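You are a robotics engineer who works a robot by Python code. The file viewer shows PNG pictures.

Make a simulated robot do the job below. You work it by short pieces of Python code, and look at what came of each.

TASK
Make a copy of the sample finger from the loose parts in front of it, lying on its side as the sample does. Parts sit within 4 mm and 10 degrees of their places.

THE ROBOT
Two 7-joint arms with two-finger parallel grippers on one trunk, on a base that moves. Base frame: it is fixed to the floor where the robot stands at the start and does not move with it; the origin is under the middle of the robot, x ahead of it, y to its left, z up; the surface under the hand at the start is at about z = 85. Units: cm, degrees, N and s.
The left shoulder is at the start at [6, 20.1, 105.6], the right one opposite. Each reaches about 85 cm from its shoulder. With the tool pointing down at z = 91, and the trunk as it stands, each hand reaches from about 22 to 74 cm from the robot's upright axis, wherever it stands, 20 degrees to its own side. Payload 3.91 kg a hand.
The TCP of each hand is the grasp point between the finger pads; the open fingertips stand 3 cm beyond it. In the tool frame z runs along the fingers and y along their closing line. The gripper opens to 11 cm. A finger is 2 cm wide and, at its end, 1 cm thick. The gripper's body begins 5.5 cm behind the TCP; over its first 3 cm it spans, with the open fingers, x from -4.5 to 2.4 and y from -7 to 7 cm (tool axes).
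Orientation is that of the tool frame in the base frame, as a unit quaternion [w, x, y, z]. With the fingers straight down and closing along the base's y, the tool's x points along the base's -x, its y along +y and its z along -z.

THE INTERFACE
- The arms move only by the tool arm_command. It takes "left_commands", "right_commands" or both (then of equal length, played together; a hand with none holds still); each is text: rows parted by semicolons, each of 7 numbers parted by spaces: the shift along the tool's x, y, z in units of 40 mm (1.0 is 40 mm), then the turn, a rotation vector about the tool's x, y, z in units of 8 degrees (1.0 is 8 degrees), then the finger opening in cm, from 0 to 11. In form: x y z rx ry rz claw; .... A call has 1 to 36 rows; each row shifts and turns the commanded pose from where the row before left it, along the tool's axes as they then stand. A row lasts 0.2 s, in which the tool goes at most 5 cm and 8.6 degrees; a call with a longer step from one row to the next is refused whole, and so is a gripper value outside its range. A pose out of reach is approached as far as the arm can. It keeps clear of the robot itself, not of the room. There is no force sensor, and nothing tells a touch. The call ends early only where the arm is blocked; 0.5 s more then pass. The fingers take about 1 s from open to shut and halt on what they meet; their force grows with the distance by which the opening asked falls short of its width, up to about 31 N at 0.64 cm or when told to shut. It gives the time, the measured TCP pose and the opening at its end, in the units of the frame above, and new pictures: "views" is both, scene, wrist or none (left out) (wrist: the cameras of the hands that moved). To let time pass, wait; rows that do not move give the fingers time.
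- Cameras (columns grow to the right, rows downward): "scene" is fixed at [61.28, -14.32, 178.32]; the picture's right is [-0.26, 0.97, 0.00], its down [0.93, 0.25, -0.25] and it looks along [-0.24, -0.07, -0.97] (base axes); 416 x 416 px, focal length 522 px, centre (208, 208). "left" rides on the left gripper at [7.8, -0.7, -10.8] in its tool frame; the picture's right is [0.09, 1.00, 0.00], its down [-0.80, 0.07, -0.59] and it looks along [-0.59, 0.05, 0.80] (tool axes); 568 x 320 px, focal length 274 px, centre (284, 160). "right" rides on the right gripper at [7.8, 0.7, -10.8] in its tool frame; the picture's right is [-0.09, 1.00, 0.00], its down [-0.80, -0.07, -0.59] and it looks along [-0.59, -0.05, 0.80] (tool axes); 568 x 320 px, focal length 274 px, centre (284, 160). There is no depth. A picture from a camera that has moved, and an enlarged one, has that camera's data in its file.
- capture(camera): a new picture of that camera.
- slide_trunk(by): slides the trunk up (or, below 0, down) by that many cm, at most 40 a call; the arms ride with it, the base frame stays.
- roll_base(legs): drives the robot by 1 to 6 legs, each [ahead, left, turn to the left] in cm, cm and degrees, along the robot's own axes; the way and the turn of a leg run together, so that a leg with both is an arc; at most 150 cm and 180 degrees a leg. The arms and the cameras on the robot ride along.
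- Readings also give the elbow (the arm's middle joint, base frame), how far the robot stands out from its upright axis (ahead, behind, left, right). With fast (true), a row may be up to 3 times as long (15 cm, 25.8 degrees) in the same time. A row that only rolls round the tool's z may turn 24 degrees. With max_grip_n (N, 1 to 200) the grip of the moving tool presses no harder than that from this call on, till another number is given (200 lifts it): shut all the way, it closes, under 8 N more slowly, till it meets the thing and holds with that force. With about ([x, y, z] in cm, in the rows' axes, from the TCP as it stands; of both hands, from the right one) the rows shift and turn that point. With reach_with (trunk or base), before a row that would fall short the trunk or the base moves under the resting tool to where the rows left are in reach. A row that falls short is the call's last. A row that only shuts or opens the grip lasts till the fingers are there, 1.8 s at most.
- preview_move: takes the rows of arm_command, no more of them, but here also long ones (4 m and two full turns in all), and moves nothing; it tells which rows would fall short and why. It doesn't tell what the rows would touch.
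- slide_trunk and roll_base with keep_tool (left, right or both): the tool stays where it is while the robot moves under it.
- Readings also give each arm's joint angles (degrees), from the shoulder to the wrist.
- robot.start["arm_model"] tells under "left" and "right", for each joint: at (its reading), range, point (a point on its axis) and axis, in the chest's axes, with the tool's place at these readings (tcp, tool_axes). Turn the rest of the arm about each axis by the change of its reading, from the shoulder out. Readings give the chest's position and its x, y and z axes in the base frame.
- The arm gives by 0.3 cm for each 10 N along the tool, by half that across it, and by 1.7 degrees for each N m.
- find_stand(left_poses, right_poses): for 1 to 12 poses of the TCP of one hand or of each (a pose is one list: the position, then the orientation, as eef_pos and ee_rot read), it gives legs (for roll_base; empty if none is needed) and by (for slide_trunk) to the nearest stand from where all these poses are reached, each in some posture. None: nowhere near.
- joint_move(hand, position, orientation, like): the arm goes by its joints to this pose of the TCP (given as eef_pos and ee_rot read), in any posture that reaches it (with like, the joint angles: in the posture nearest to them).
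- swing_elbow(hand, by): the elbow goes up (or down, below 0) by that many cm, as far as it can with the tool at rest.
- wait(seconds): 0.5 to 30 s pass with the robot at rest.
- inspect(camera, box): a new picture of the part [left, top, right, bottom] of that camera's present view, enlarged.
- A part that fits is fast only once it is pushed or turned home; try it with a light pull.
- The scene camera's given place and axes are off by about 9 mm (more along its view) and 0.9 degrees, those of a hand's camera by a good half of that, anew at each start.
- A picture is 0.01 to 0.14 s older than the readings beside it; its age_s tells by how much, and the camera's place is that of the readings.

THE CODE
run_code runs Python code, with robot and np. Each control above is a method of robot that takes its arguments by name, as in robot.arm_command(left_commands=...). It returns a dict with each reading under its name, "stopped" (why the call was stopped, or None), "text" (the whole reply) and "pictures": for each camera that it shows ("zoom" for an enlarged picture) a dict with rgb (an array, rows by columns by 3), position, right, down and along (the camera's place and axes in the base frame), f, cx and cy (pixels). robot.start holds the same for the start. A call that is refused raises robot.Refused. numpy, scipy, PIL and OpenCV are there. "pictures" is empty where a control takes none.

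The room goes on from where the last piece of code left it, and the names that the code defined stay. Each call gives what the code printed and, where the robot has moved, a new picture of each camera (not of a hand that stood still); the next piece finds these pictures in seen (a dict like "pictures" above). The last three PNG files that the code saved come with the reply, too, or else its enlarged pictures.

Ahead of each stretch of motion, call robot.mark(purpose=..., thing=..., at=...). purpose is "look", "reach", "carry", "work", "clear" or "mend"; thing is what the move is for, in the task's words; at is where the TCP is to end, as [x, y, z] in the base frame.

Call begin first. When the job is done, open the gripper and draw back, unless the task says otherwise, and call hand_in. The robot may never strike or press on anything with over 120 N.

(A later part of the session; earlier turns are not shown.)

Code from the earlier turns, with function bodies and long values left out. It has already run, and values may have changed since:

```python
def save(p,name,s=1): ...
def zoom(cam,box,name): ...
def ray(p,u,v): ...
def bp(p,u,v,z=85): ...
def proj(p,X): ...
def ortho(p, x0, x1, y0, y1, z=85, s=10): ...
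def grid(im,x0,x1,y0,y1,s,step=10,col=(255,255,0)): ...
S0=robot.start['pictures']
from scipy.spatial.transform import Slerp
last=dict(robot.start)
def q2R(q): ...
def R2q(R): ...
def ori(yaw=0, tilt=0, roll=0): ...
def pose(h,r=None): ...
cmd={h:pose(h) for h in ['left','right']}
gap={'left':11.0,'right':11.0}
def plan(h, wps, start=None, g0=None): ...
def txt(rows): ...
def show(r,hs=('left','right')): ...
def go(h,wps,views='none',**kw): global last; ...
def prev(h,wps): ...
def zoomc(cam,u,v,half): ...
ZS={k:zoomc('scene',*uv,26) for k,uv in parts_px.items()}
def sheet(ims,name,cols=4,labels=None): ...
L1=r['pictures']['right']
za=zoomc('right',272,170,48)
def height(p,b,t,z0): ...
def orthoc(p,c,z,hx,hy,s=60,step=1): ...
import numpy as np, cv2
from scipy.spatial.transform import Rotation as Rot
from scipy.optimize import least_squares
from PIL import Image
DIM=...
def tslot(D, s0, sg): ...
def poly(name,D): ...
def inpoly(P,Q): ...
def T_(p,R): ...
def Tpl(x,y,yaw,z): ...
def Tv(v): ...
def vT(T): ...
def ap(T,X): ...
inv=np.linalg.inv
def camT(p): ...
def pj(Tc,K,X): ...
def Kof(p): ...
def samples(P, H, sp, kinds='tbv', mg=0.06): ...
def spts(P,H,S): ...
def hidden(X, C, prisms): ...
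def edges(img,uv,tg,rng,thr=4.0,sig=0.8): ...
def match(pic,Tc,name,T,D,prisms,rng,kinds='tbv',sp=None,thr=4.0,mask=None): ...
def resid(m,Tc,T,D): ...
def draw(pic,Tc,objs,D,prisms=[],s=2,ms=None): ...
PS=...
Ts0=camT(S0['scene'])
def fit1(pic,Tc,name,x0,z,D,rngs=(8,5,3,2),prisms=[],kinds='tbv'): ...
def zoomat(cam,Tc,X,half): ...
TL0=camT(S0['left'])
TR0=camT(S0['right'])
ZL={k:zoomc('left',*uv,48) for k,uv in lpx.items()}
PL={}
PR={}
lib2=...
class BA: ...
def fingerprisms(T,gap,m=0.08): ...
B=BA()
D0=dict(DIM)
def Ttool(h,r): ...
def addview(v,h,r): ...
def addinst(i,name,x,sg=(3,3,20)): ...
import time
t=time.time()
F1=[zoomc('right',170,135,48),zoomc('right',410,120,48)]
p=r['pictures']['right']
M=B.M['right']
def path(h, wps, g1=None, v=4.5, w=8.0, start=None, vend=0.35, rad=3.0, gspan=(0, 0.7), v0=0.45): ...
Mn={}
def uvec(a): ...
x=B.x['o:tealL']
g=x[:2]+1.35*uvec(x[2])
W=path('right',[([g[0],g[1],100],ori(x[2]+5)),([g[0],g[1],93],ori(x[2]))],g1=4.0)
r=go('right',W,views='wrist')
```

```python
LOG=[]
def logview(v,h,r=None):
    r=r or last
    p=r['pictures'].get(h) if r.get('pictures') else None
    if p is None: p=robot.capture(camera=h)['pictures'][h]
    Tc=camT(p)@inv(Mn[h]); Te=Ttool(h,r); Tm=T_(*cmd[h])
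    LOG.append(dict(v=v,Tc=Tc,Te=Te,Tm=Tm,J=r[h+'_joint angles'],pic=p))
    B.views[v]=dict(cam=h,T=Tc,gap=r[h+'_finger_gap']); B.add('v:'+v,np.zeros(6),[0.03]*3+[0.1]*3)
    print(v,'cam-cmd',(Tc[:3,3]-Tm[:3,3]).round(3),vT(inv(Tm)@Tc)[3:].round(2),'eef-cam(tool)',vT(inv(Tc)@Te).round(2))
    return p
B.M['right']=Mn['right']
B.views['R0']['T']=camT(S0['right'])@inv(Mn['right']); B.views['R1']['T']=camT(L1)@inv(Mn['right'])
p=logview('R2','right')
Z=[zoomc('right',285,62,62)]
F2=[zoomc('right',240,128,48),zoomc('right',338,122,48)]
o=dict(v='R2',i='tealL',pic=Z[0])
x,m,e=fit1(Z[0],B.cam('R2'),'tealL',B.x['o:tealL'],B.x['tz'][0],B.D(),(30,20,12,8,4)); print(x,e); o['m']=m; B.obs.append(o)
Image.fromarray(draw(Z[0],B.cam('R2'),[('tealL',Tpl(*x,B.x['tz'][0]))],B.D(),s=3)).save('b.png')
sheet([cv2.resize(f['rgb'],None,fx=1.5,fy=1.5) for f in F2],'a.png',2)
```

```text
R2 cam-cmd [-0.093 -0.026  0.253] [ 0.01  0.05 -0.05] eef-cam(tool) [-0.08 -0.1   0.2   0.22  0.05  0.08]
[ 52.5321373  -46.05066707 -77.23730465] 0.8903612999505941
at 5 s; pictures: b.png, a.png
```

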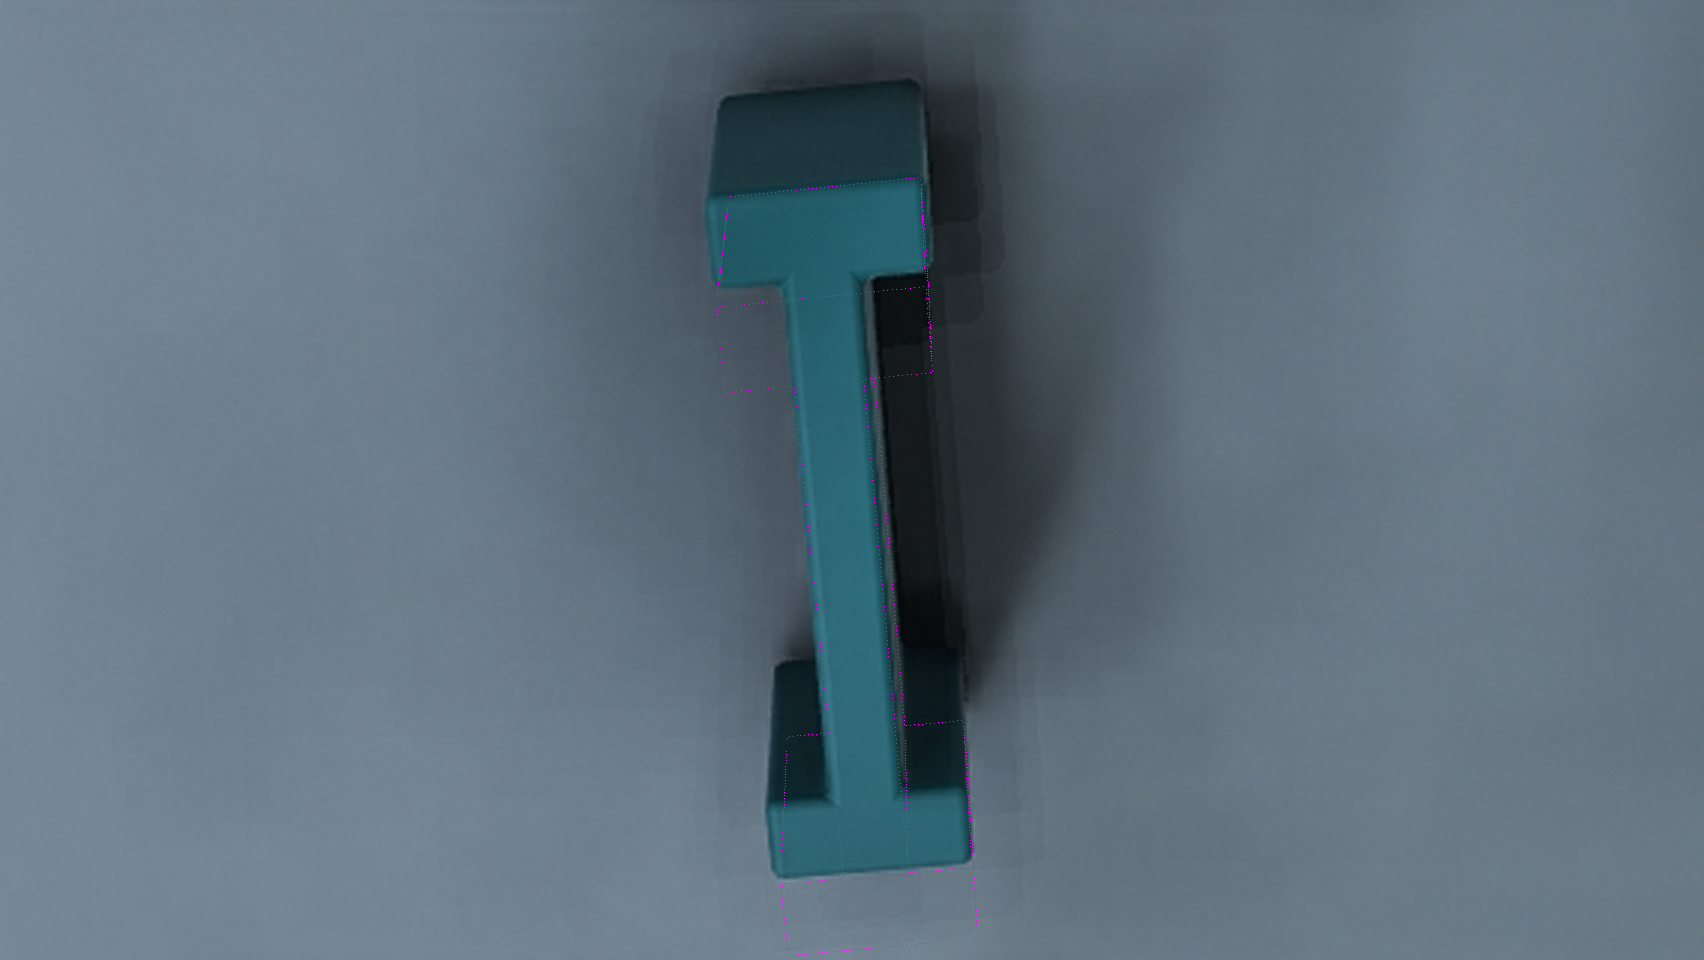

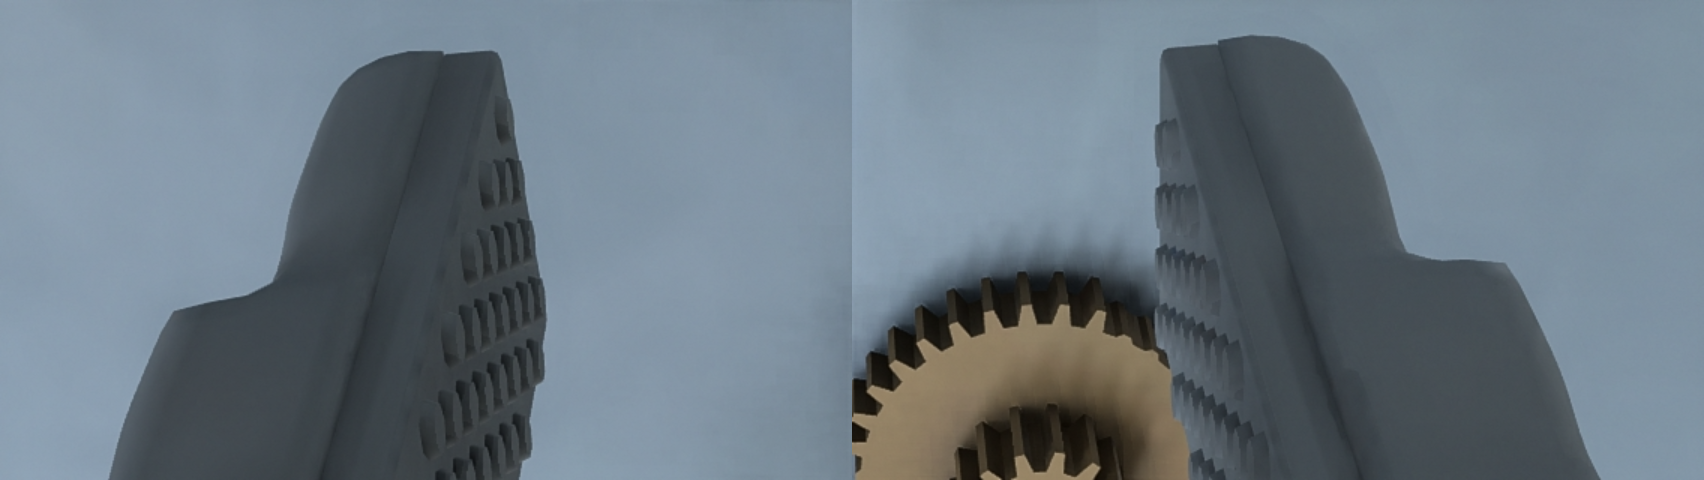

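```python
from scipy.ndimage import gaussian_filter
def coarse(pic,Tc,name,T,D,prisms=[],R=60,kinds='tbv',sig=1.5):
    K=Kof(pic); img=np.asarray(pic['rgb'],float); P=poly(name,D); H=D['H']
    ppc=K[0]/np.linalg.norm(T[:3,3]-Tc[:3,3]); S=samples(P,H,max(0.06,5/ppc),kinds)
    X,t=spts(P,H,S); Xw=ap(T,X); tw=t@T[:3,:3].T
    ok=~hidden(Xw,Tc[:3,3],[(P,0,H,T)]+prisms); Xw,tw=Xw[ok],tw[ok]
    uv=pj(Tc,K,Xw); tg=pj(Tc,K,Xw+tw*0.01)-uv; tg/=np.linalg.norm(tg,axis=1)[:,None]; n=np.c_[-tg[:,1],tg[:,0]]
    gx=gaussian_filter(img,(sig,sig,0),order=(0,1,0)); gy=gaussian_filter(img,(sig,sig,0),order=(1,0,0))
    pad=R+2; gx=np.pad(gx,((pad,pad),(pad,pad),(0,0))); gy=np.pad(gy,((pad,pad),(pad,pad),(0,0)))
    sc=np.zeros((2*R+1,2*R+1))
    for (u,v),(a,b) in zip(uv,n):
        u=int(u);v=int(v)
        if 0<=u<img.shape[1] and 0<=v<img.shape[0]:
            sl=(slice(v+pad-R,v+pad+R+1),slice(u+pad-R,u+pad+R+1))
            sc+=np.minimum(np.linalg.norm(gx[sl]*a+gy[sl]*b,axis=2),6)
    j,i=np.unravel_index(sc.argmax(),sc.shape); duv=np.array([i-R,j-R],float)
    c=ap(T,[0,0,H]); u0=pj(Tc,K,c)+duv
    d=Tc[:3,:3]@np.array([(u0[0]-K[1])/K[0],(u0[1]-K[2])/K[0],1]); c1=Tc[:3,3]+d*(c[2]-Tc[2,3])/d[2]
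    return c1-c
def observe(v,i,pic,R=60,occ=[],kinds='tbv',add=True,**kw):
    # local fit of one part in one picture; leaves the matches for the joint fit
    o=dict(v=v,i=i,pic=pic,occ=occ,kinds=kinds,**kw); name=B.inst[i]['name']; Tc=B.cam(v); T=B.obj(i,v); D=B.D(); pr=B.prisms(o)
    if R:
        T=T.copy(); T[:3,3]+=coarse(pic,Tc,name,T,D,pr,R,kinds)
    for rng in (7,5,3):
        m=match(pic,Tc,name,T,D,pr,rng,kinds,thr=3,mask=kw.get('mask'))
        if m is None: print('no match',i); return None
        s=least_squares(lambda x:np.r_[resid(m,Tc,T@Tv(np.r_[x[:3],0,0,x[3]]),D),x*[1,1,3,0.1]],np.zeros(4),loss='cauchy',f_scale=rng/4); T=T@Tv(np.r_[s.x[:3],0,0,s.x[3]])
    o['m']=m; o['Tloc']=T
    print(i,'in',v,'n',len(m['e']),'med %.2f'%np.median(np.abs(s.fun)),'shift',(T[:3,3]-B.obj(i,v)[:3,3]).round(2))
    if add: B.obs.append(o)
    return o
B.obs.pop()
o=observe('R2','tealL',Z[0])
B.add('fin',[0.98,3.0,0.05],[0.03,0.04,0.05])
tips=[(F1[0],(564,32),1,-1,11),(F1[0],(650,295),-1,-1,11),(F1[1],(259,18),1,1,11),(F1[1],(216,297),-1,1,11),(F2[0],(499,50.5),1,-1,4),(F2[1],(309,48),1,1,4)]
def ftip(s):
    xc,zc,e=s.x['fin']; out=[]
    for f,uv,sx,sy,g in tips: out+=list((pj(s.mount('right'),Kof(f),np.array([sx*xc,sy*(g/2+e),zc]))-np.array(uv)/1.5)/1.5)
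    return np.array(out)
B.extra=[dict(fun=ftip,deps=['right','fin'])]
B.solve(c=50,it=3,free=lambda k:k!='dim'); B.solve(c=2,it=3,free=lambda k:k!='dim'); B.run(rngs=(3,2)); B.report()
def status():
    for k in ['scene','right','tz','fin']: print(k,B.x[k].round(3),B.sd(k).round(3) if k in B.ix else '')
status(); print(ftip(B).round(1))
for k in PS: print(k,B.x['o:'+k].round(2),B.sd('o:'+k).round(2))
print({k:float(round(v,3)) for k,v in B.D().items()})
Image.fromarray(B.pic(Z[0],'R2',['tealL'],3)).save('b.png')
```

```text
tealL in R2 n 253 med 0.59 shift [-0.35  0.67  0.35]
S base 225 med 0.19 | S tealL 161 med 0.37 | S tealS 143 med 0.41 | S creamM 329 med 0.18 | S creamT 325 med 0.21 | S blueL 202 med 0.35 | S blueS 114 med 0.34 | S orange 139 med 0.16 | L0 base 165 med 0.19 | L0 blueL 142 med 0.20 | L0 creamT 255 med 0.24 | L0 tealS 110 med 0.27 | L0 creamM 211 med 0.22 | R0 base 21 med 0.28 | R0 blueL 17 med 0.12 | R0 creamT 29 med 0.26 | R0 tealS 12 med 0.43 | R0 blueS 12 med 0.38 | R0 orange 16 med 0.38 | R2 tealL 254 med 0.20 | 
scene [0.88  0.76  1.011 1.461 0.566 0.953] [0.206 0.175 0.193 0.099 0.117 0.124]
right [-0.146  0.343  0.36   0.097  0.028  0.04 ] [0.038 0.05  0.058 0.16  0.125 0.069]
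tz [84.943] [0.117]
fin [0.96  2.999 0.078] [0.007 0.04  0.015]
[-0.1  0.7  0.1 -0.5 -0.2 -0.4  0.1  0.6 -0.  -0.2 -0.1 -0.2]
base [  51.48  -25.83 -105.97] [0.05 0.05 0.22]
tealL [ 52.59 -45.73 -77.86] [0.03 0.05 0.16]
tealS [ 43.37   1.25 -97.49] [0.11 0.11 0.44]
creamM [  62.08   -6.33 -106.05] [0.1  0.09 0.15]
creamT [ 38.73 -10.25 -54.43] [0.09 0.09 0.16]
blueL [ 38.82 -17.79  98.15] [0.07 0.07 0.19]
blueS [ 56.91 -17.84 -44.95] [0.07 0.07 0.35]
orange [ 39.33 -41.25 129.79] [0.04 0.05 0.43]
{'H': 1.967, 'wn': 0.222, 'lp': 0.384, 'ws': 0.53, 'dp': 0.876, 'hw': 0.474, 'ht': 0.372, 'wb': 0.163, 'LL': 3.067, 'LS': 2.256, 'bw': 0.896, 'LM': 6.217, 'LT': 5.221, 'dm': 0.56, 'db': 0.771, 'dd': 0.439, 'BL': 3.58, 'BW': 1.796, 'Bc': 1.208, 'Bf': 0.899, 'Tp': 2.611, 'Tn': 4.019, 'nm': 0.352, 'nb': 0.581, 'nd': 0.439, 'Tc1': 0.753, 'Tc2': 0.874, 'PL': 4.599, 'PS': 3.193, 'pt': 0.615, 'pc': 0.18, 'pm': 0.46, 'pb': 0.679, 'pd': 0.433, 'N0': 1.1, 'N1': 1.284, 'N2': 2.002, 'Nt': 0.379, 'Ne': 0.079, 'qm': 0.292, 'qb': 0.495, 'qd': 0.437}
at 5 s; pictures: b.png
```

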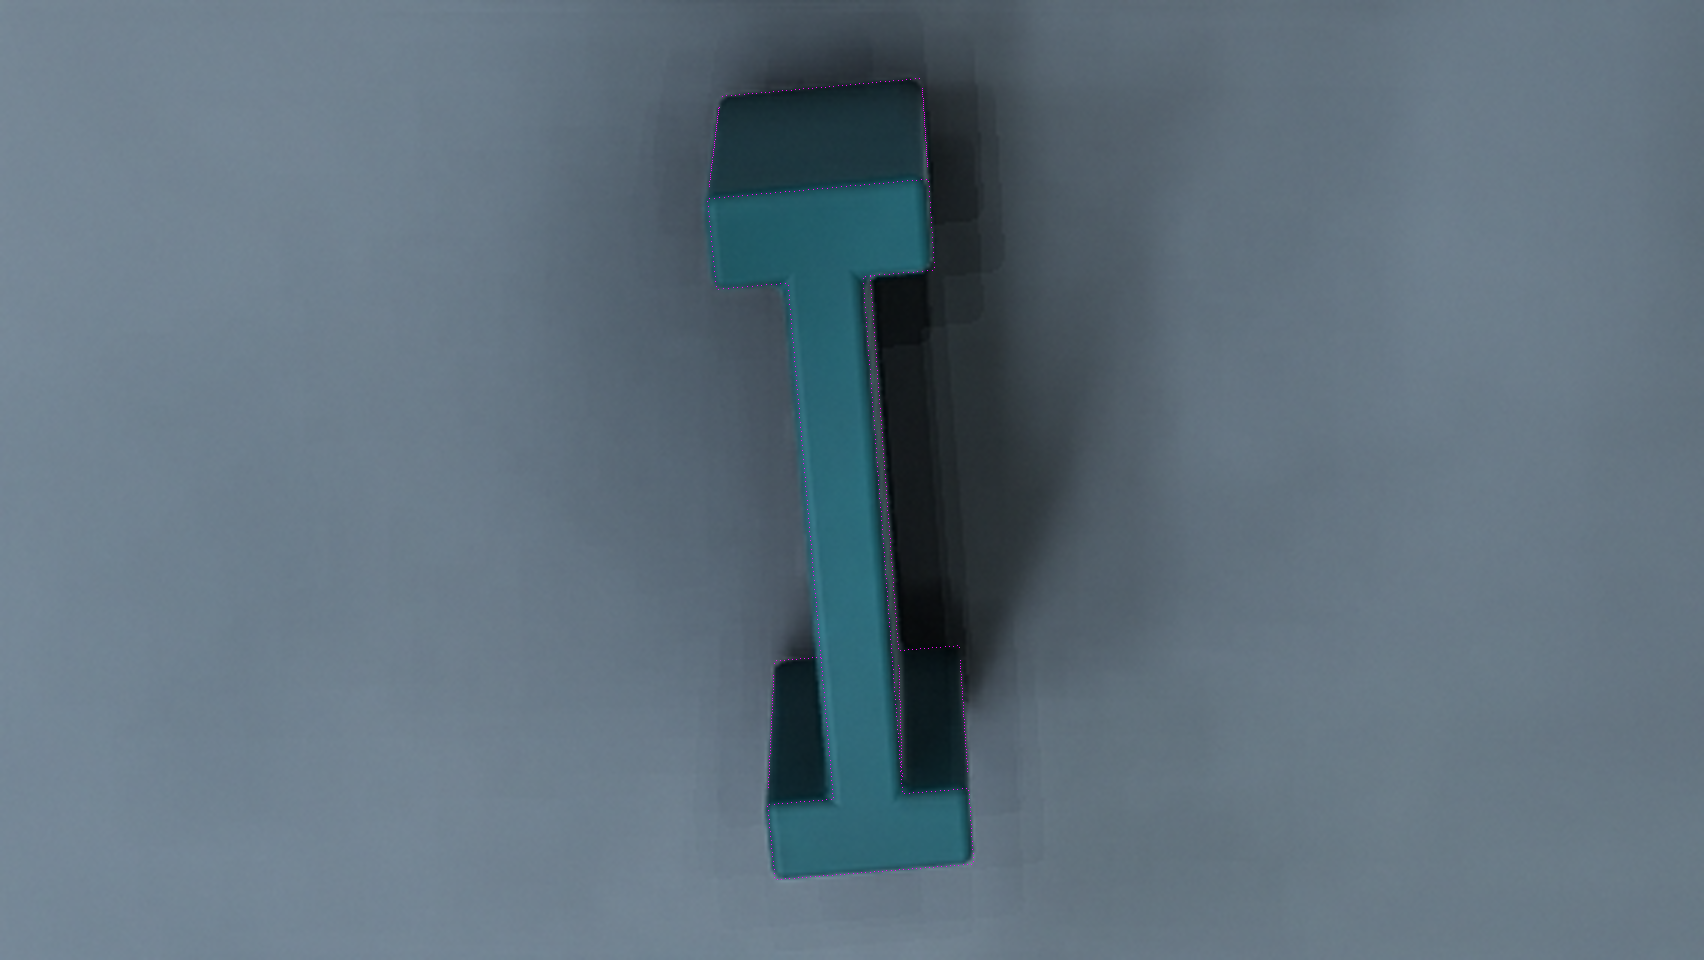

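```python
def yawof(T): return np.degrees(np.arctan2(T[1,0],T[0,0]))
def tocmd(h,v,Tt):
    # command pose that should put the true tool at Tt, given where it stands in view v
    Ta=B.tool(v); p,R=cmd[h]
    return p+Tt[:3,3]-Ta[:3,3], Rot.from_matrix(Tt[:3,:3]@Ta[:3,:3].T)*R
x=B.x['o:tealL']; g=x[:2]+1.30*uvec(x[2]); TZ=B.x['tz'][0]
pc,Rc=tocmd('right','R2',T_([g[0],g[1],TZ+3.5],ori(x[2])))
print(pc,B.tool('R2')[:3,3])
robot.mark(purpose='reach',thing='long teal link',at=[g[0],g[1],TZ+3.5])
W=path('right',[(pc,Rc)],g1=2.2,v=3)+[dict(g=0,n=1)]
r=go('right',W,views='wrist',max_grip_n=10)
p=logview('R3','right')
```

```text
[ 52.94177987 -46.96499449  88.19591722] [ 52.99662311 -47.54966382  93.24741534]
t 7.3 stopped None
right [ 52.93 -47.13  88.36] gap 0.87 err [-0.01 -0.17  0.16] rot err [-0.15  0.04 -0.08] J [26.4, 44.2, -1.5, 68.3, -19.6, 59.4, 59.4]
R3 cam-cmd [-0.097 -0.069  0.165] [-0.05 -0.14  0.07] eef-cam(tool) [-0.11  0.06  0.    0.12  0.    0.  ]
at 7 s; pictures: scene, right
```

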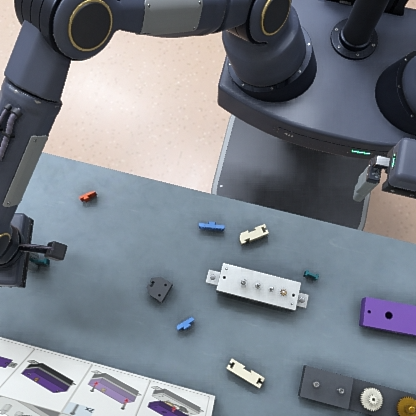

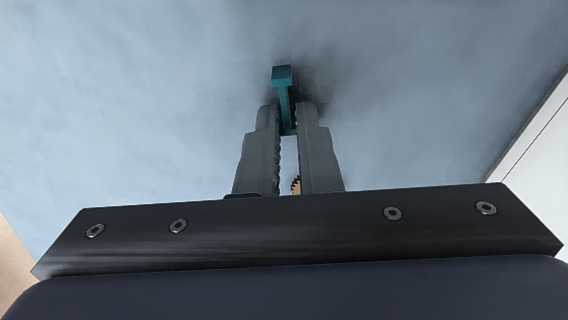

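```python
Z=[zoomc('right',285,102,76)]
addinst('tealL_g','tealL',B.x['o:tealL'])
o=observe('R3','tealL_g',Z[0],R=20)
Zs=zoomc('scene',39,262,26)
B.solve(c=5,it=3); B.run(rngs=(3,2)); B.report(B.obs[-2:]); status()
print(B.x['o:tealL'],B.x['o:tealL_g'],B.x['v:R2'].round(3),B.x['v:R3'].round(3))
G=inv(B.tool('R3'))@B.obj('tealL_g'); print(G.round(3))
Image.fromarray(B.pic(Z[0],'R3',['tealL_g'],3)).save('b.png'); save(Zs,'a.png',1.5)
```

```text
tealL_g in R3 n 211 med 0.31 shift [-0.05  0.   -0.06]
R2 tealL 218 med 0.23 | R3 tealL_g 211 med 0.34 | 
scene [0.9   0.748 1.002 1.449 0.558 0.94 ] [0.206 0.177 0.187 0.1   0.118 0.123]
right [-0.136  0.36   0.364  0.161 -0.005  0.026] [0.034 0.047 0.058 0.148 0.113 0.067]
tz [84.877] [0.1]
fin [0.96  2.999 0.078] [0.007 0.04  0.015]
[ 52.59003516 -45.74594743 -77.88300584] [ 52.53149016 -45.73794326 -76.61349952] [-0.012  0.007  0.011  0.005 -0.038  0.006] [-0.     0.    -0.007  0.052  0.02  -0.   ]
[[-1.000e+00  2.400e-02 -3.000e-03  1.342e+00]
 [ 2.400e-02  1.000e+00  1.000e-03 -3.900e-02]
 [ 3.000e-03  1.000e-03 -1.000e+00  3.487e+00]
 [ 0.000e+00  0.000e+00  0.000e+00  1.000e+00]]
at 7 s; pictures: b.png, a.png
```

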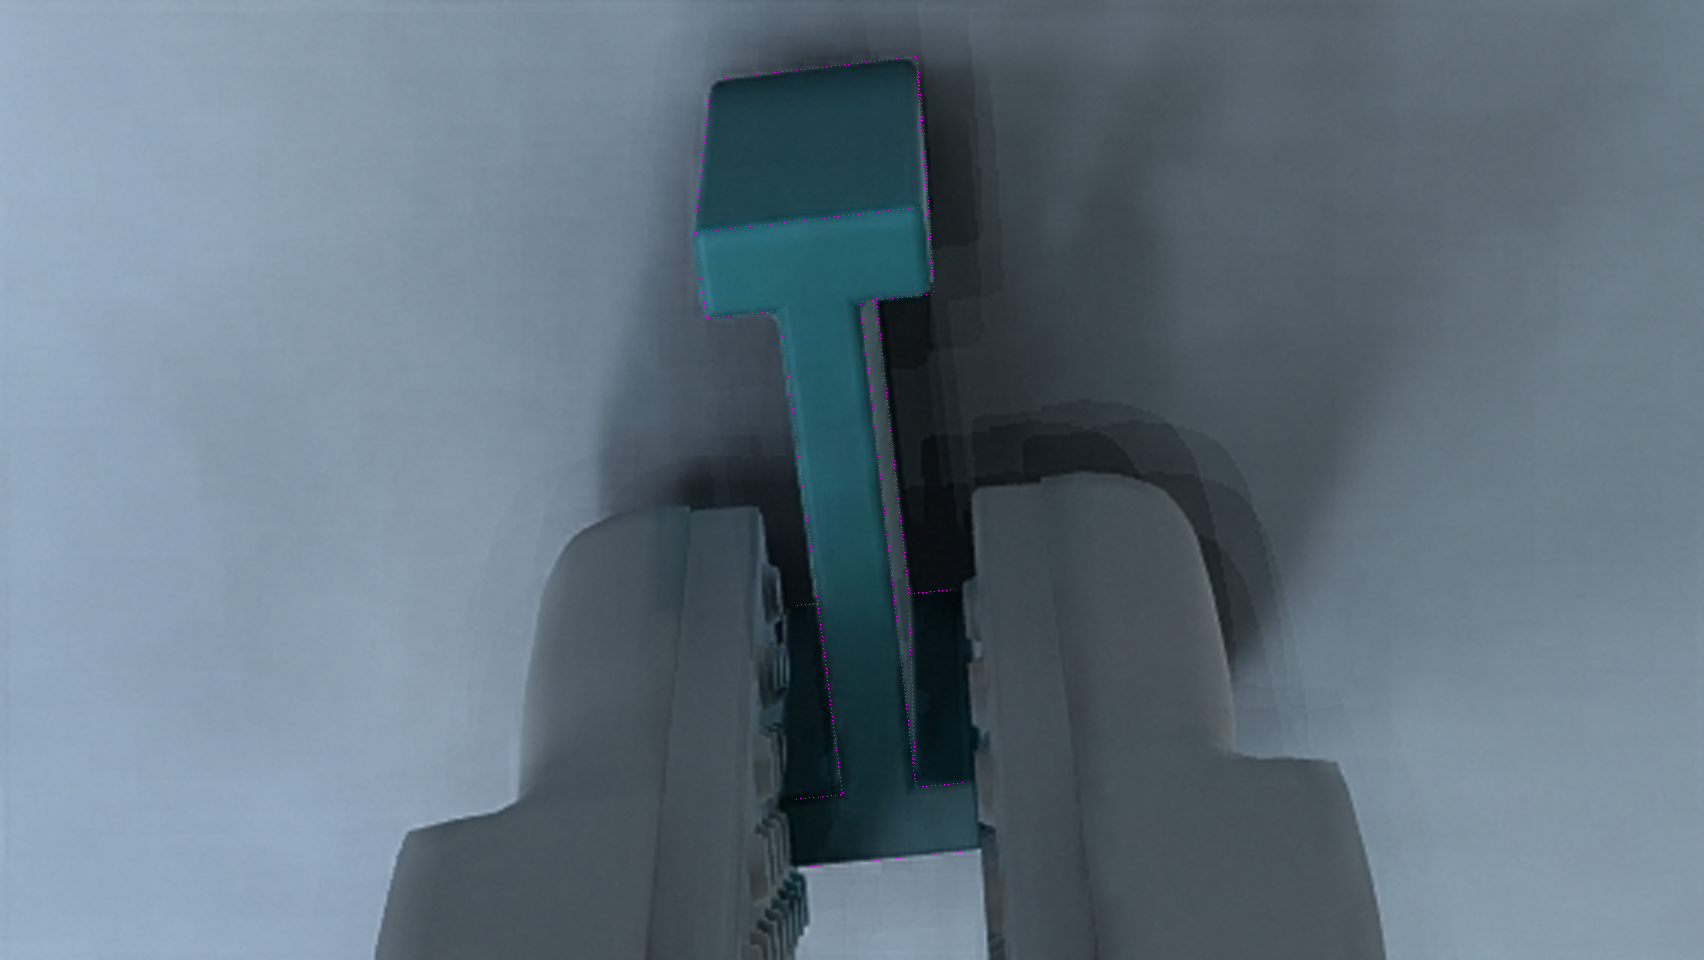

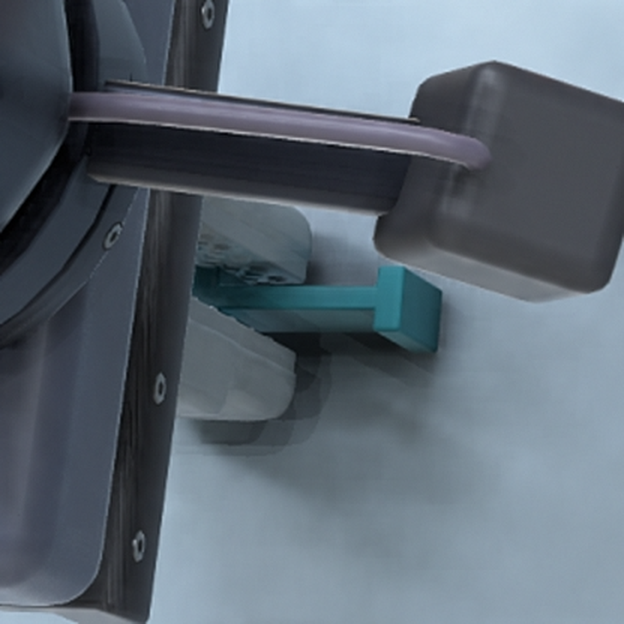

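```python
def rel(a,b,D):
    # place of part b in the frame of part a (s,t,yaw)
    sc=(D['lp']+D['dp'])/2
    if (a,b)==('base','tealL'): return (-sc+D['LL']/2-D['ht']/2,0,0)
    if (a,b)==('tealL','creamM'): return (D['LL']/2-D['ht']/2-sc+D['LM']/2,0,0)
    if (a,b)==('creamM','tealS'): return (D['LM']/2-sc+D['LS']/2-D['ht']/2,0,0)
    if (a,b)==('tealS','creamT'): return (D['LS']/2-D['ht']/2-sc+D['LT']/2,0,0)
def up(T,dz):
    T=T.copy(); T[2,3]+=dz; return T
def heldinst(i,name,G,sg=(0.1,0.1,0.03,1,1,2)):
    B.inst[i]=dict(name=name,kind='held',T=G.copy()); B.add('o:'+i,np.zeros(6),sg)
Tl=B.obj('base')@Tpl(*rel('base','tealL',B.D()),0)
Tt=up(Tl,2.6)@inv(G)
pc,Rc=tocmd('right','R3',Tt); p0,R0=cmd['right']
W=path('right',[(p0+[0,0,4.5],R0),(pc+[0,0,2],Rc),(pc,Rc)],g1=0,rad=2.5)
prev('right',W)
robot.mark(purpose='carry',thing='long teal link',at=list(Tt[:3,3].round(1)))
r=go('right',W,views='wrist')
p=logview('R4','right')
```

```text
8 every row is in reach
t 9.5 stopped None
right [ 50.72 -27.87  90.84] gap 0.87 err [-0.29 -0.13  0.04] rot err [-0.21  0.    0.32] J [0.4, 36.9, -8.6, 91.0, -19.4, 51.4, 111.7]
R4 cam-cmd [-0.06   0.029  0.162] [-0.24 -0.28 -0.44] eef-cam(tool) [-0.22 -0.18  0.12  0.18  0.08  0.11]
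at 10 s; pictures: scene, right
```

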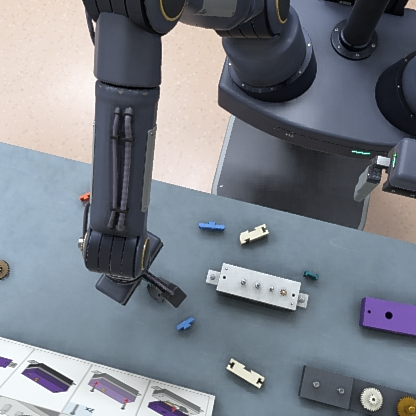

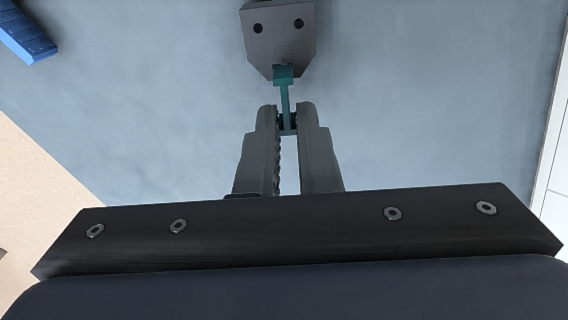

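```python
Z=[zoomc('right',285,102,76),zoomc('right',281,45,80),zoomc('right',283,72,48),zoomc('right',40,32,56)]
heldinst('tealL_h','tealL',G)
n0=len(B.obs)
observe('R4','tealL_h',Z[0],R=10)
observe('R4','base',Z[1],R=40,occ=['tealL_h'])
observe('R4','blueL',Z[3],R=40)
B.solve(c=5,it=3); B.run(rngs=(3,2))
for i,oc in [('tealL_h',[]),('base',['tealL_h'])]: observe('R4',i,Z[2],R=0,occ=oc)
B.run(rngs=(2,)); B.report(B.obs[n0:]); status()
print([B.x['v:'+v].round(3) for v in ['R2','R3','R4']],B.x['o:tealL_h'].round(3))
def err(a,b,v,tgt):
    E=inv(B.obj(a,v)@Tpl(*tgt,0))@B.obj(b,v); e=vT(E); print('offset s,t,z',e[:3].round(3),'rot',e[3:].round(2)); return E
E=err('base','tealL_h','R4',rel('base','tealL',B.D()))
print({k:float(round(v,3)) for k,v in B.D().items()})
Image.fromarray(B.pic(Z[2],'R4',['tealL_h','base'],3)).save('b.png');Image.fromarray(B.pic(Z[1],'R4',['tealL_h','base'],3)).save('a.png')
```

```text
tealL_h in R4 n 193 med 0.44 shift [0.05 0.01 0.02]
base in R4 n 208 med 0.31 shift [ 0.02 -0.05  0.11]
blueL in R4 n 119 med 0.47 shift [ 0.2  -0.06  0.24]
tealL_h in R4 n 96 med 0.27 shift [0.   0.02 0.05]
base in R4 n 106 med 0.16 shift [0.   0.   0.01]
R4 tealL_h 213 med 0.21 | R4 base 213 med 0.18 | R4 blueL 115 med 0.40 | R4 tealL_h 113 med 0.22 | R4 base 105 med 0.16 | 
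scene [0.766 0.673 1.119 1.401 0.605 0.957] [0.18  0.161 0.144 0.096 0.109 0.082]
right [-0.115  0.331  0.378  0.072 -0.075  0.005] [0.026 0.037 0.043 0.114 0.087 0.059]
tz [84.941] [0.045]
fin [0.96  3.004 0.074] [0.007 0.035 0.013]
[array([-0.022,  0.004,  0.003, -0.019, -0.026,  0.003]), array([-0.   ,  0.   , -0.014,  0.031,  0.022, -0.   ]), array([ 0.01 , -0.006,  0.016,  0.08 , -0.015, -0.018])] [ 0.006  0.043  0.003  0.059 -0.98  -1.478]
offset s,t,z [-0.131  0.024  2.509] rot [ 0.22 -1.15 -0.94]
{'H': 1.979, 'wn': 0.221, 'lp': 0.382, 'ws': 0.525, 'dp': 0.873, 'hw': 0.477, 'ht': 0.365, 'wb': 0.171, 'LL': 3.055, 'LS': 2.247, 'bw': 0.895, 'LM': 6.209, 'LT': 5.213, 'dm': 0.56, 'db': 0.771, 'dd': 0.438, 'BL': 3.574, 'BW': 1.798, 'Bc': 1.201, 'Bf': 0.899, 'Tp': 2.607, 'Tn': 4.013, 'nm': 0.353, 'nb': 0.581, 'nd': 0.439, 'Tc1': 0.763, 'Tc2': 0.876, 'PL': 4.604, 'PS': 3.19, 'pt': 0.616, 'pc': 0.195, 'pm': 0.46, 'pb': 0.678, 'pd': 0.433, 'N0': 1.098, 'N1': 1.286, 'N2': 1.999, 'Nt': 0.377, 'Ne': 0.081, 'qm': 0.292, 'qb': 0.495, 'qd': 0.435}
at 10 s; pictures: b.png, a.png
```

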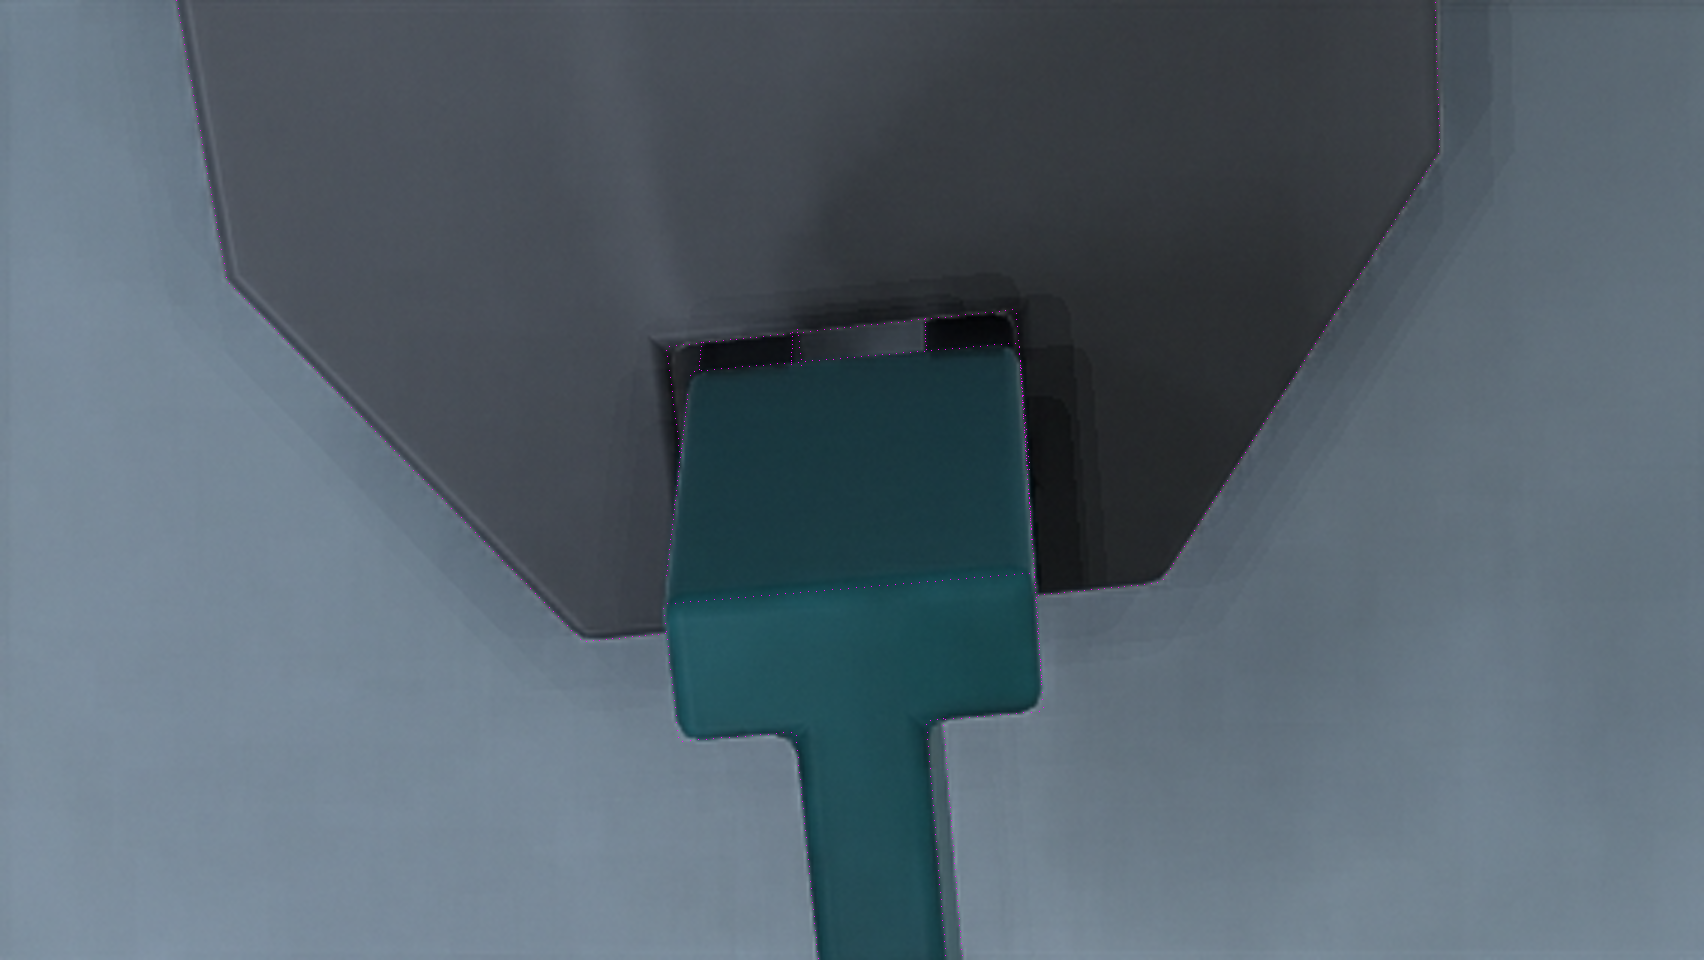

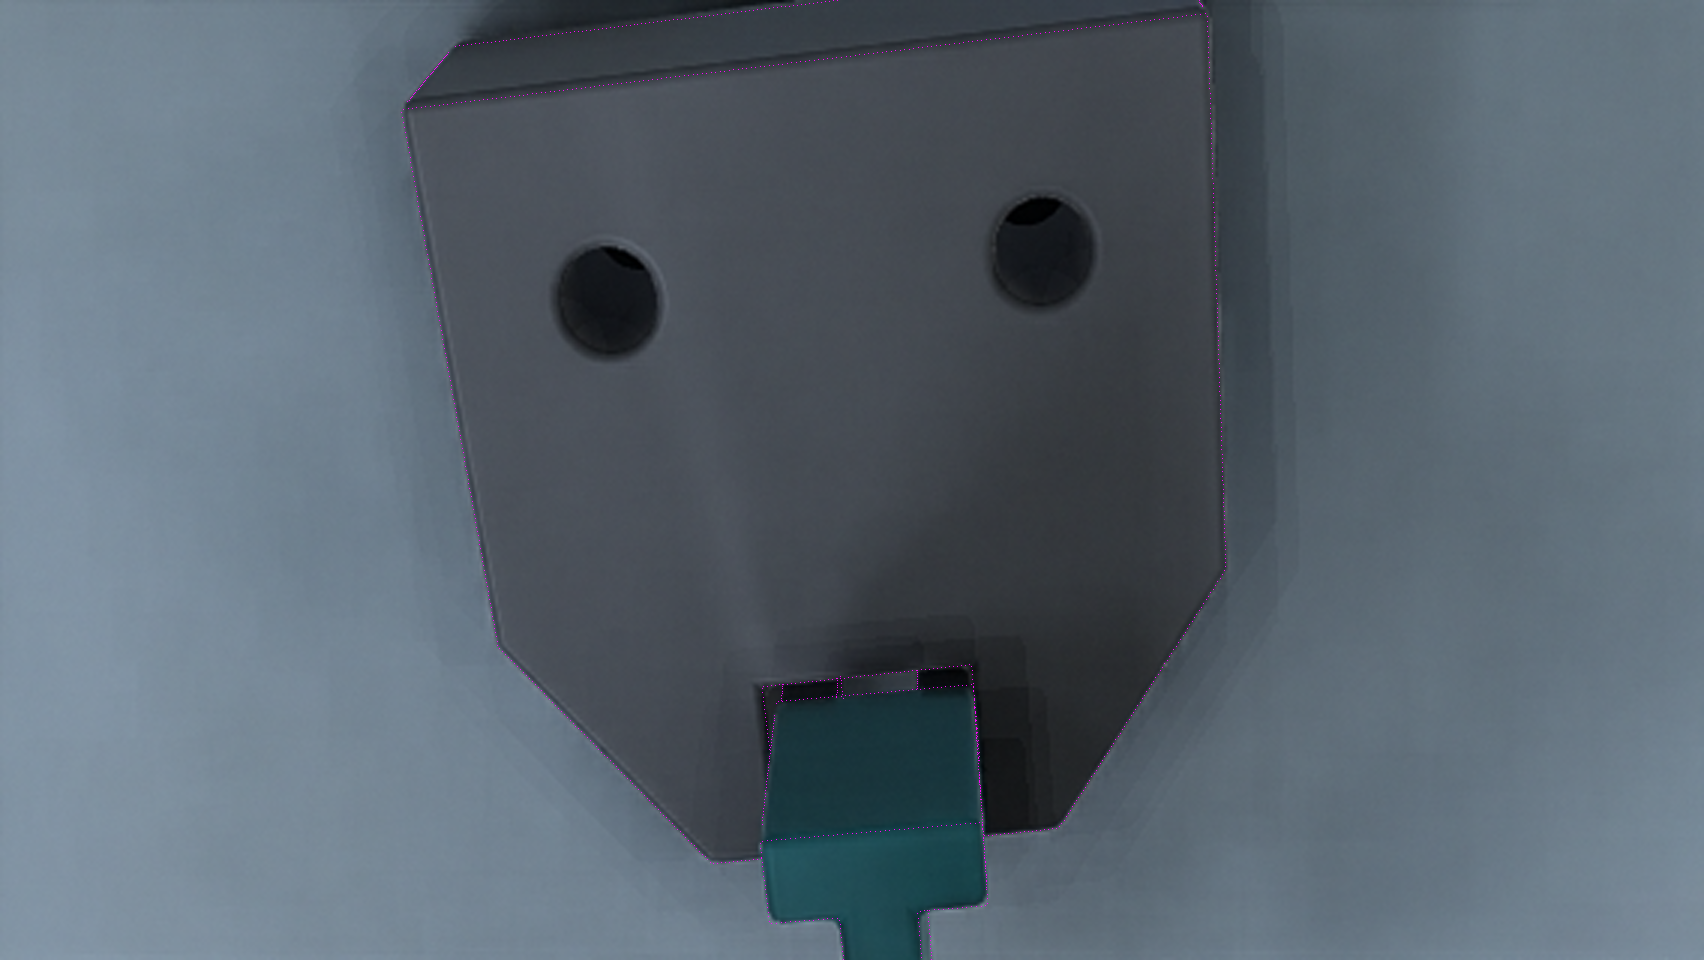

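```python
def aim(h,v,held,Tobj):
    G=inv(B.tool(v))@B.obj(held,v); Tt=Tobj@inv(G); return tocmd(h,v,Tt),Tt
Tl=B.obj('base')@Tpl(*rel('base','tealL',B.D()),0)
(pc,Rc),Tt=aim('right','R4','tealL_h',up(Tl,2.15)); print(pc-cmd['right'][0])
robot.mark(purpose='carry',thing='long teal link',at=list((Tt[:3,3]-[0,0,2.15]).round(1)))
r=go('right',[dict(p=pc,R=Rc,n=2)],views='wrist')
p=logview('R5','right')
Z=[zoomc('right',285,102,76),zoomc('right',281,45,80),zoomc('right',283,72,48)]
n0=len(B.obs)
heldinst('tealL_h2','tealL',inv(B.tool('R4'))@B.obj('tealL_h','R4'),sg=(0.03,0.03,0.02,0.5,0.5,1))
observe('R5','tealL_h2',Z[0],R=0); observe('R5','base',Z[1],R=12,occ=['tealL_h2'])
B.solve(c=5,it=2)
for i,oc in [('tealL_h2',[]),('base',['tealL_h2'])]: observe('R5',i,Z[2],R=0,occ=oc)
B.run(rngs=(2,)); B.report(B.obs[n0:]); status()
print([B.x['v:'+v].round(3) for v in ['R4','R5']],B.x['o:tealL_h2'].round(3))
E=err('base','tealL_h2','R5',rel('base','tealL',B.D()))
Image.fromarray(B.pic(Z[2],'R5',['tealL_h2','base'],3)).save('b.png')
```

```text
[-0.04383371 -0.19718456 -0.38645937]
t 10.8 stopped None
right [ 50.7  -27.85  90.36] gap 0.87 err [-0.27  0.09 -0.05] rot err [-0.24  0.09  0.21] J [1.8, 37.1, -7.9, 90.9, -18.5, 50.9, 109.7]
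R5 cam-cmd [-0.062  0.017  0.139] [-0.14 -0.22 -0.29] eef-cam(tool) [ 0.01 -0.22  0.19  0.16 -0.04  0.08]
tealL_h2 in R5 n 213 med 0.24 shift [-0. -0. -0.]
base in R5 n 204 med 0.29 shift [-0.04 -0.03  0.  ]
tealL_h2 in R5 n 113 med 0.18 shift [0.01 0.02 0.05]
base in R5 n 110 med 0.25 shift [-0.01 -0.01 -0.03]
R5 tealL_h2 208 med 0.20 | R5 base 204 med 0.25 | R5 tealL_h2 113 med 0.25 | R5 base 107 med 0.16 | 
scene [0.766 0.663 1.161 1.406 0.595 0.924] [0.176 0.159 0.138 0.097 0.109 0.076]
right [-0.113  0.325  0.374  0.052 -0.08  -0.001] [0.025 0.034 0.039 0.105 0.082 0.058]
tz [84.952] [0.037]
fin [0.96  3.006 0.075] [0.007 0.031 0.012]
[array([-0.007, -0.018,  0.017,  0.086, -0.031, -0.042]), array([ 0.022,  0.019, -0.   ,  0.   , -0.004,  0.026])] [-0.001 -0.     0.001 -0.022 -0.069  0.012]
offset s,t,z [-0.018  0.041  2.136] rot [-0.04  0.   -0.23]
at 11 s; pictures: scene, right, b.png
```

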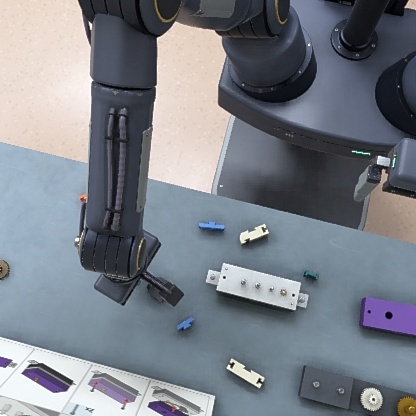

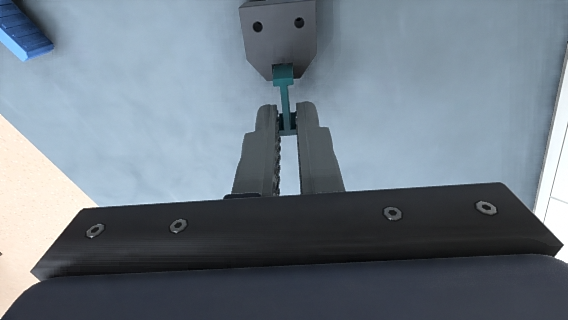

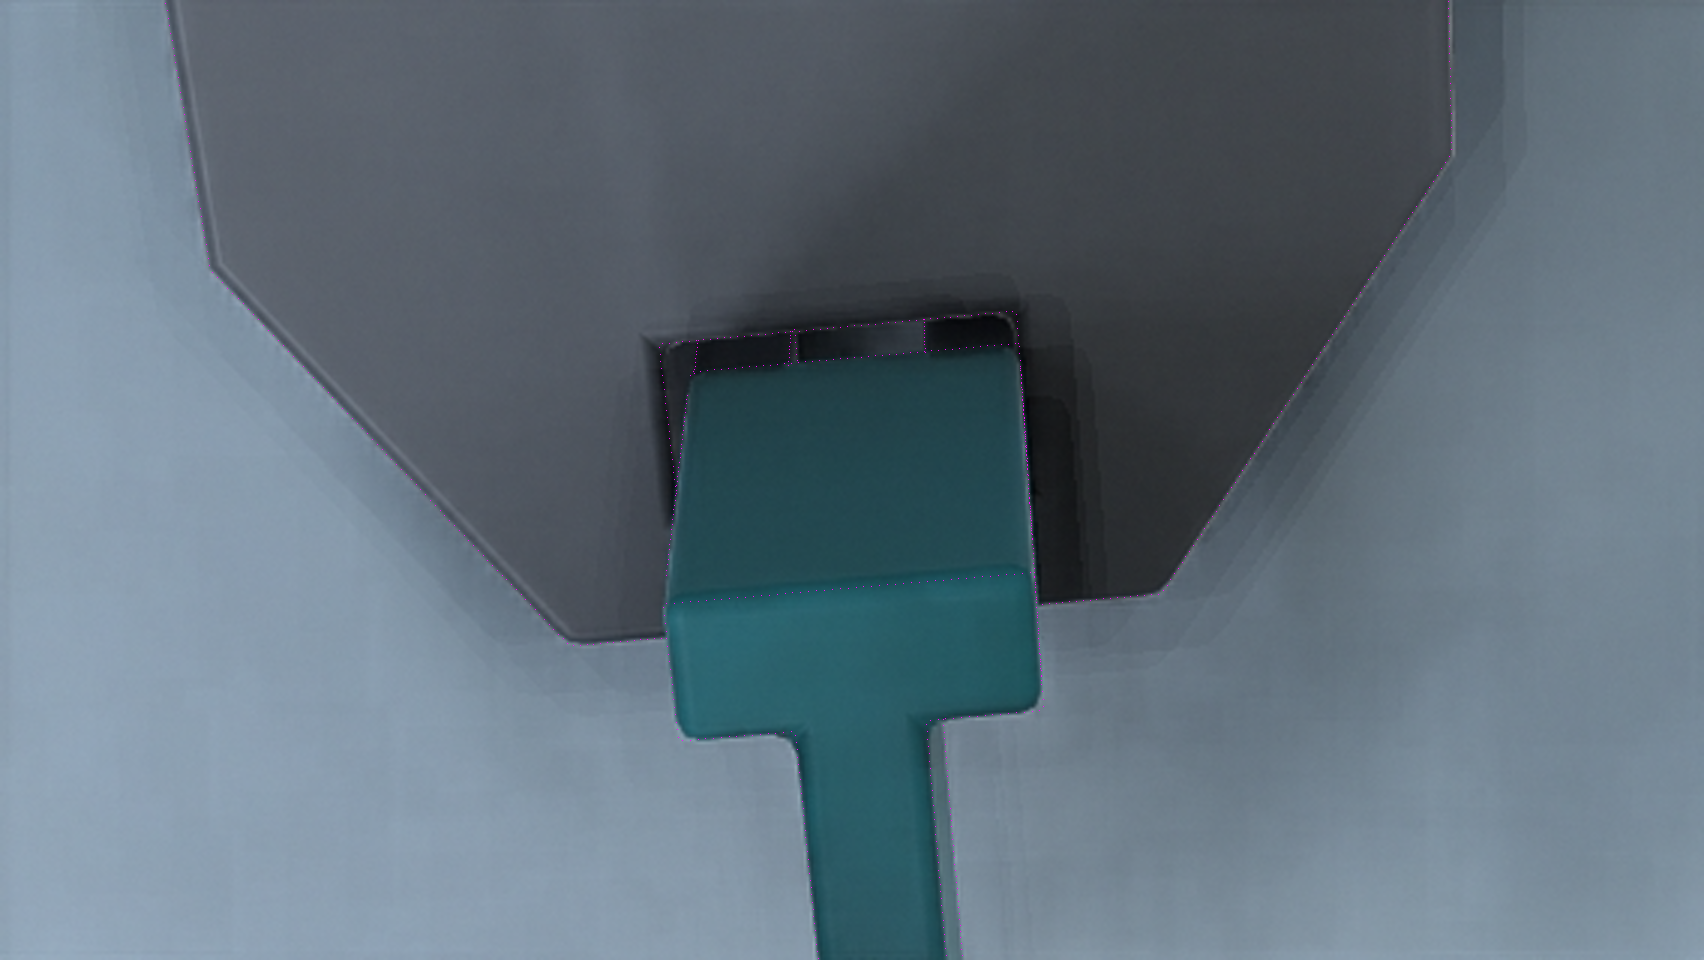

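```python
Tl=B.obj('base')@Tpl(*rel('base','tealL',B.D()),0)
(pc,Rc),Tt=aim('right','R5','tealL_h2',up(Tl,2.1)); print(pc-cmd['right'][0])
robot.mark(purpose='work',thing='long teal link into the base',at=list((Tt[:3,3]-[0,0,2.1]).round(1)))
r=go('right',[dict(p=pc,R=Rc,n=1),dict(p=pc-[0,0,0.7],n=3)],views='wrist')
p=logview('R6','right')
Z=[zoomc('right',285,102,76),zoomc('right',281,50,85),zoomc('right',283,78,48)]
n0=len(B.obs)
heldinst('tealL_h3','tealL',inv(B.tool('R5'))@B.obj('tealL_h2','R5'),sg=(0.05,0.05,0.05,1,2,2))
addinst('base2','base',B.x['o:base'],(0.05,0.05,1))
observe('R6','tealL_h3',Z[0],R=10,occ=['base2']); observe('R6','base2',Z[1],R=12,occ=['tealL_h3'])
B.solve(c=5,it=2)
for i,oc in [('tealL_h3',['base2']),('base2',['tealL_h3'])]: observe('R6',i,Z[2],R=0,occ=oc)
B.run(rngs=(2,)); B.report(B.obs[n0:])
print([B.x['v:'+v].round(3) for v in ['R6']],B.x['o:tealL_h3'].round(3),B.x['o:base2']-B.x['o:base'])
E=err('base2','tealL_h3','R6',rel('base','tealL',B.D()))
Image.fromarray(B.pic(Z[2],'R6',['tealL_h3','base2'],3)).save('b.png')
```

```text
[-0.0411017  -0.00722019 -0.03585277]
t 12.0 stopped None
right [ 50.67 -27.87  89.72] gap 0.87 err [-0.26  0.07  0.05] rot err [-0.36  0.32 -0.09] J [2.0, 37.7, -8.0, 91.2, -18.5, 50.0, 109.7]
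R6 cam-cmd [-0.069 -0.098  0.132] [ 0.02 -0.4   0.08] eef-cam(tool) [ 0.11 -0.23  0.09  0.18 -0.03  0.02]
tealL_h3 in R6 n 207 med 0.32 shift [-0.   -0.01 -0.01]
base2 in R6 n 179 med 0.38 shift [-0.01 -0.12 -0.03]
tealL_h3 in R6 n 97 med 0.26 shift [0.01 0.03 0.08]
base2 in R6 n 88 med 0.15 shift [-0.   -0.03 -0.07]
R6 tealL_h3 198 med 0.22 | R6 base2 165 med 0.30 | R6 tealL_h3 115 med 0.21 | R6 base2 101 med 0.32 | 
[array([ 0.028, -0.009, -0.008, -0.   ,  0.032, -0.008])] [-0.007  0.     0.009  0.043 -0.022 -0.057] [ 0.00127395 -0.08913142 -0.41373105]
offset s,t,z [ 0.028 -0.024  1.398] rot [-0.12 -0.17  0.01]
at 12 s; pictures: scene, right, b.png
```

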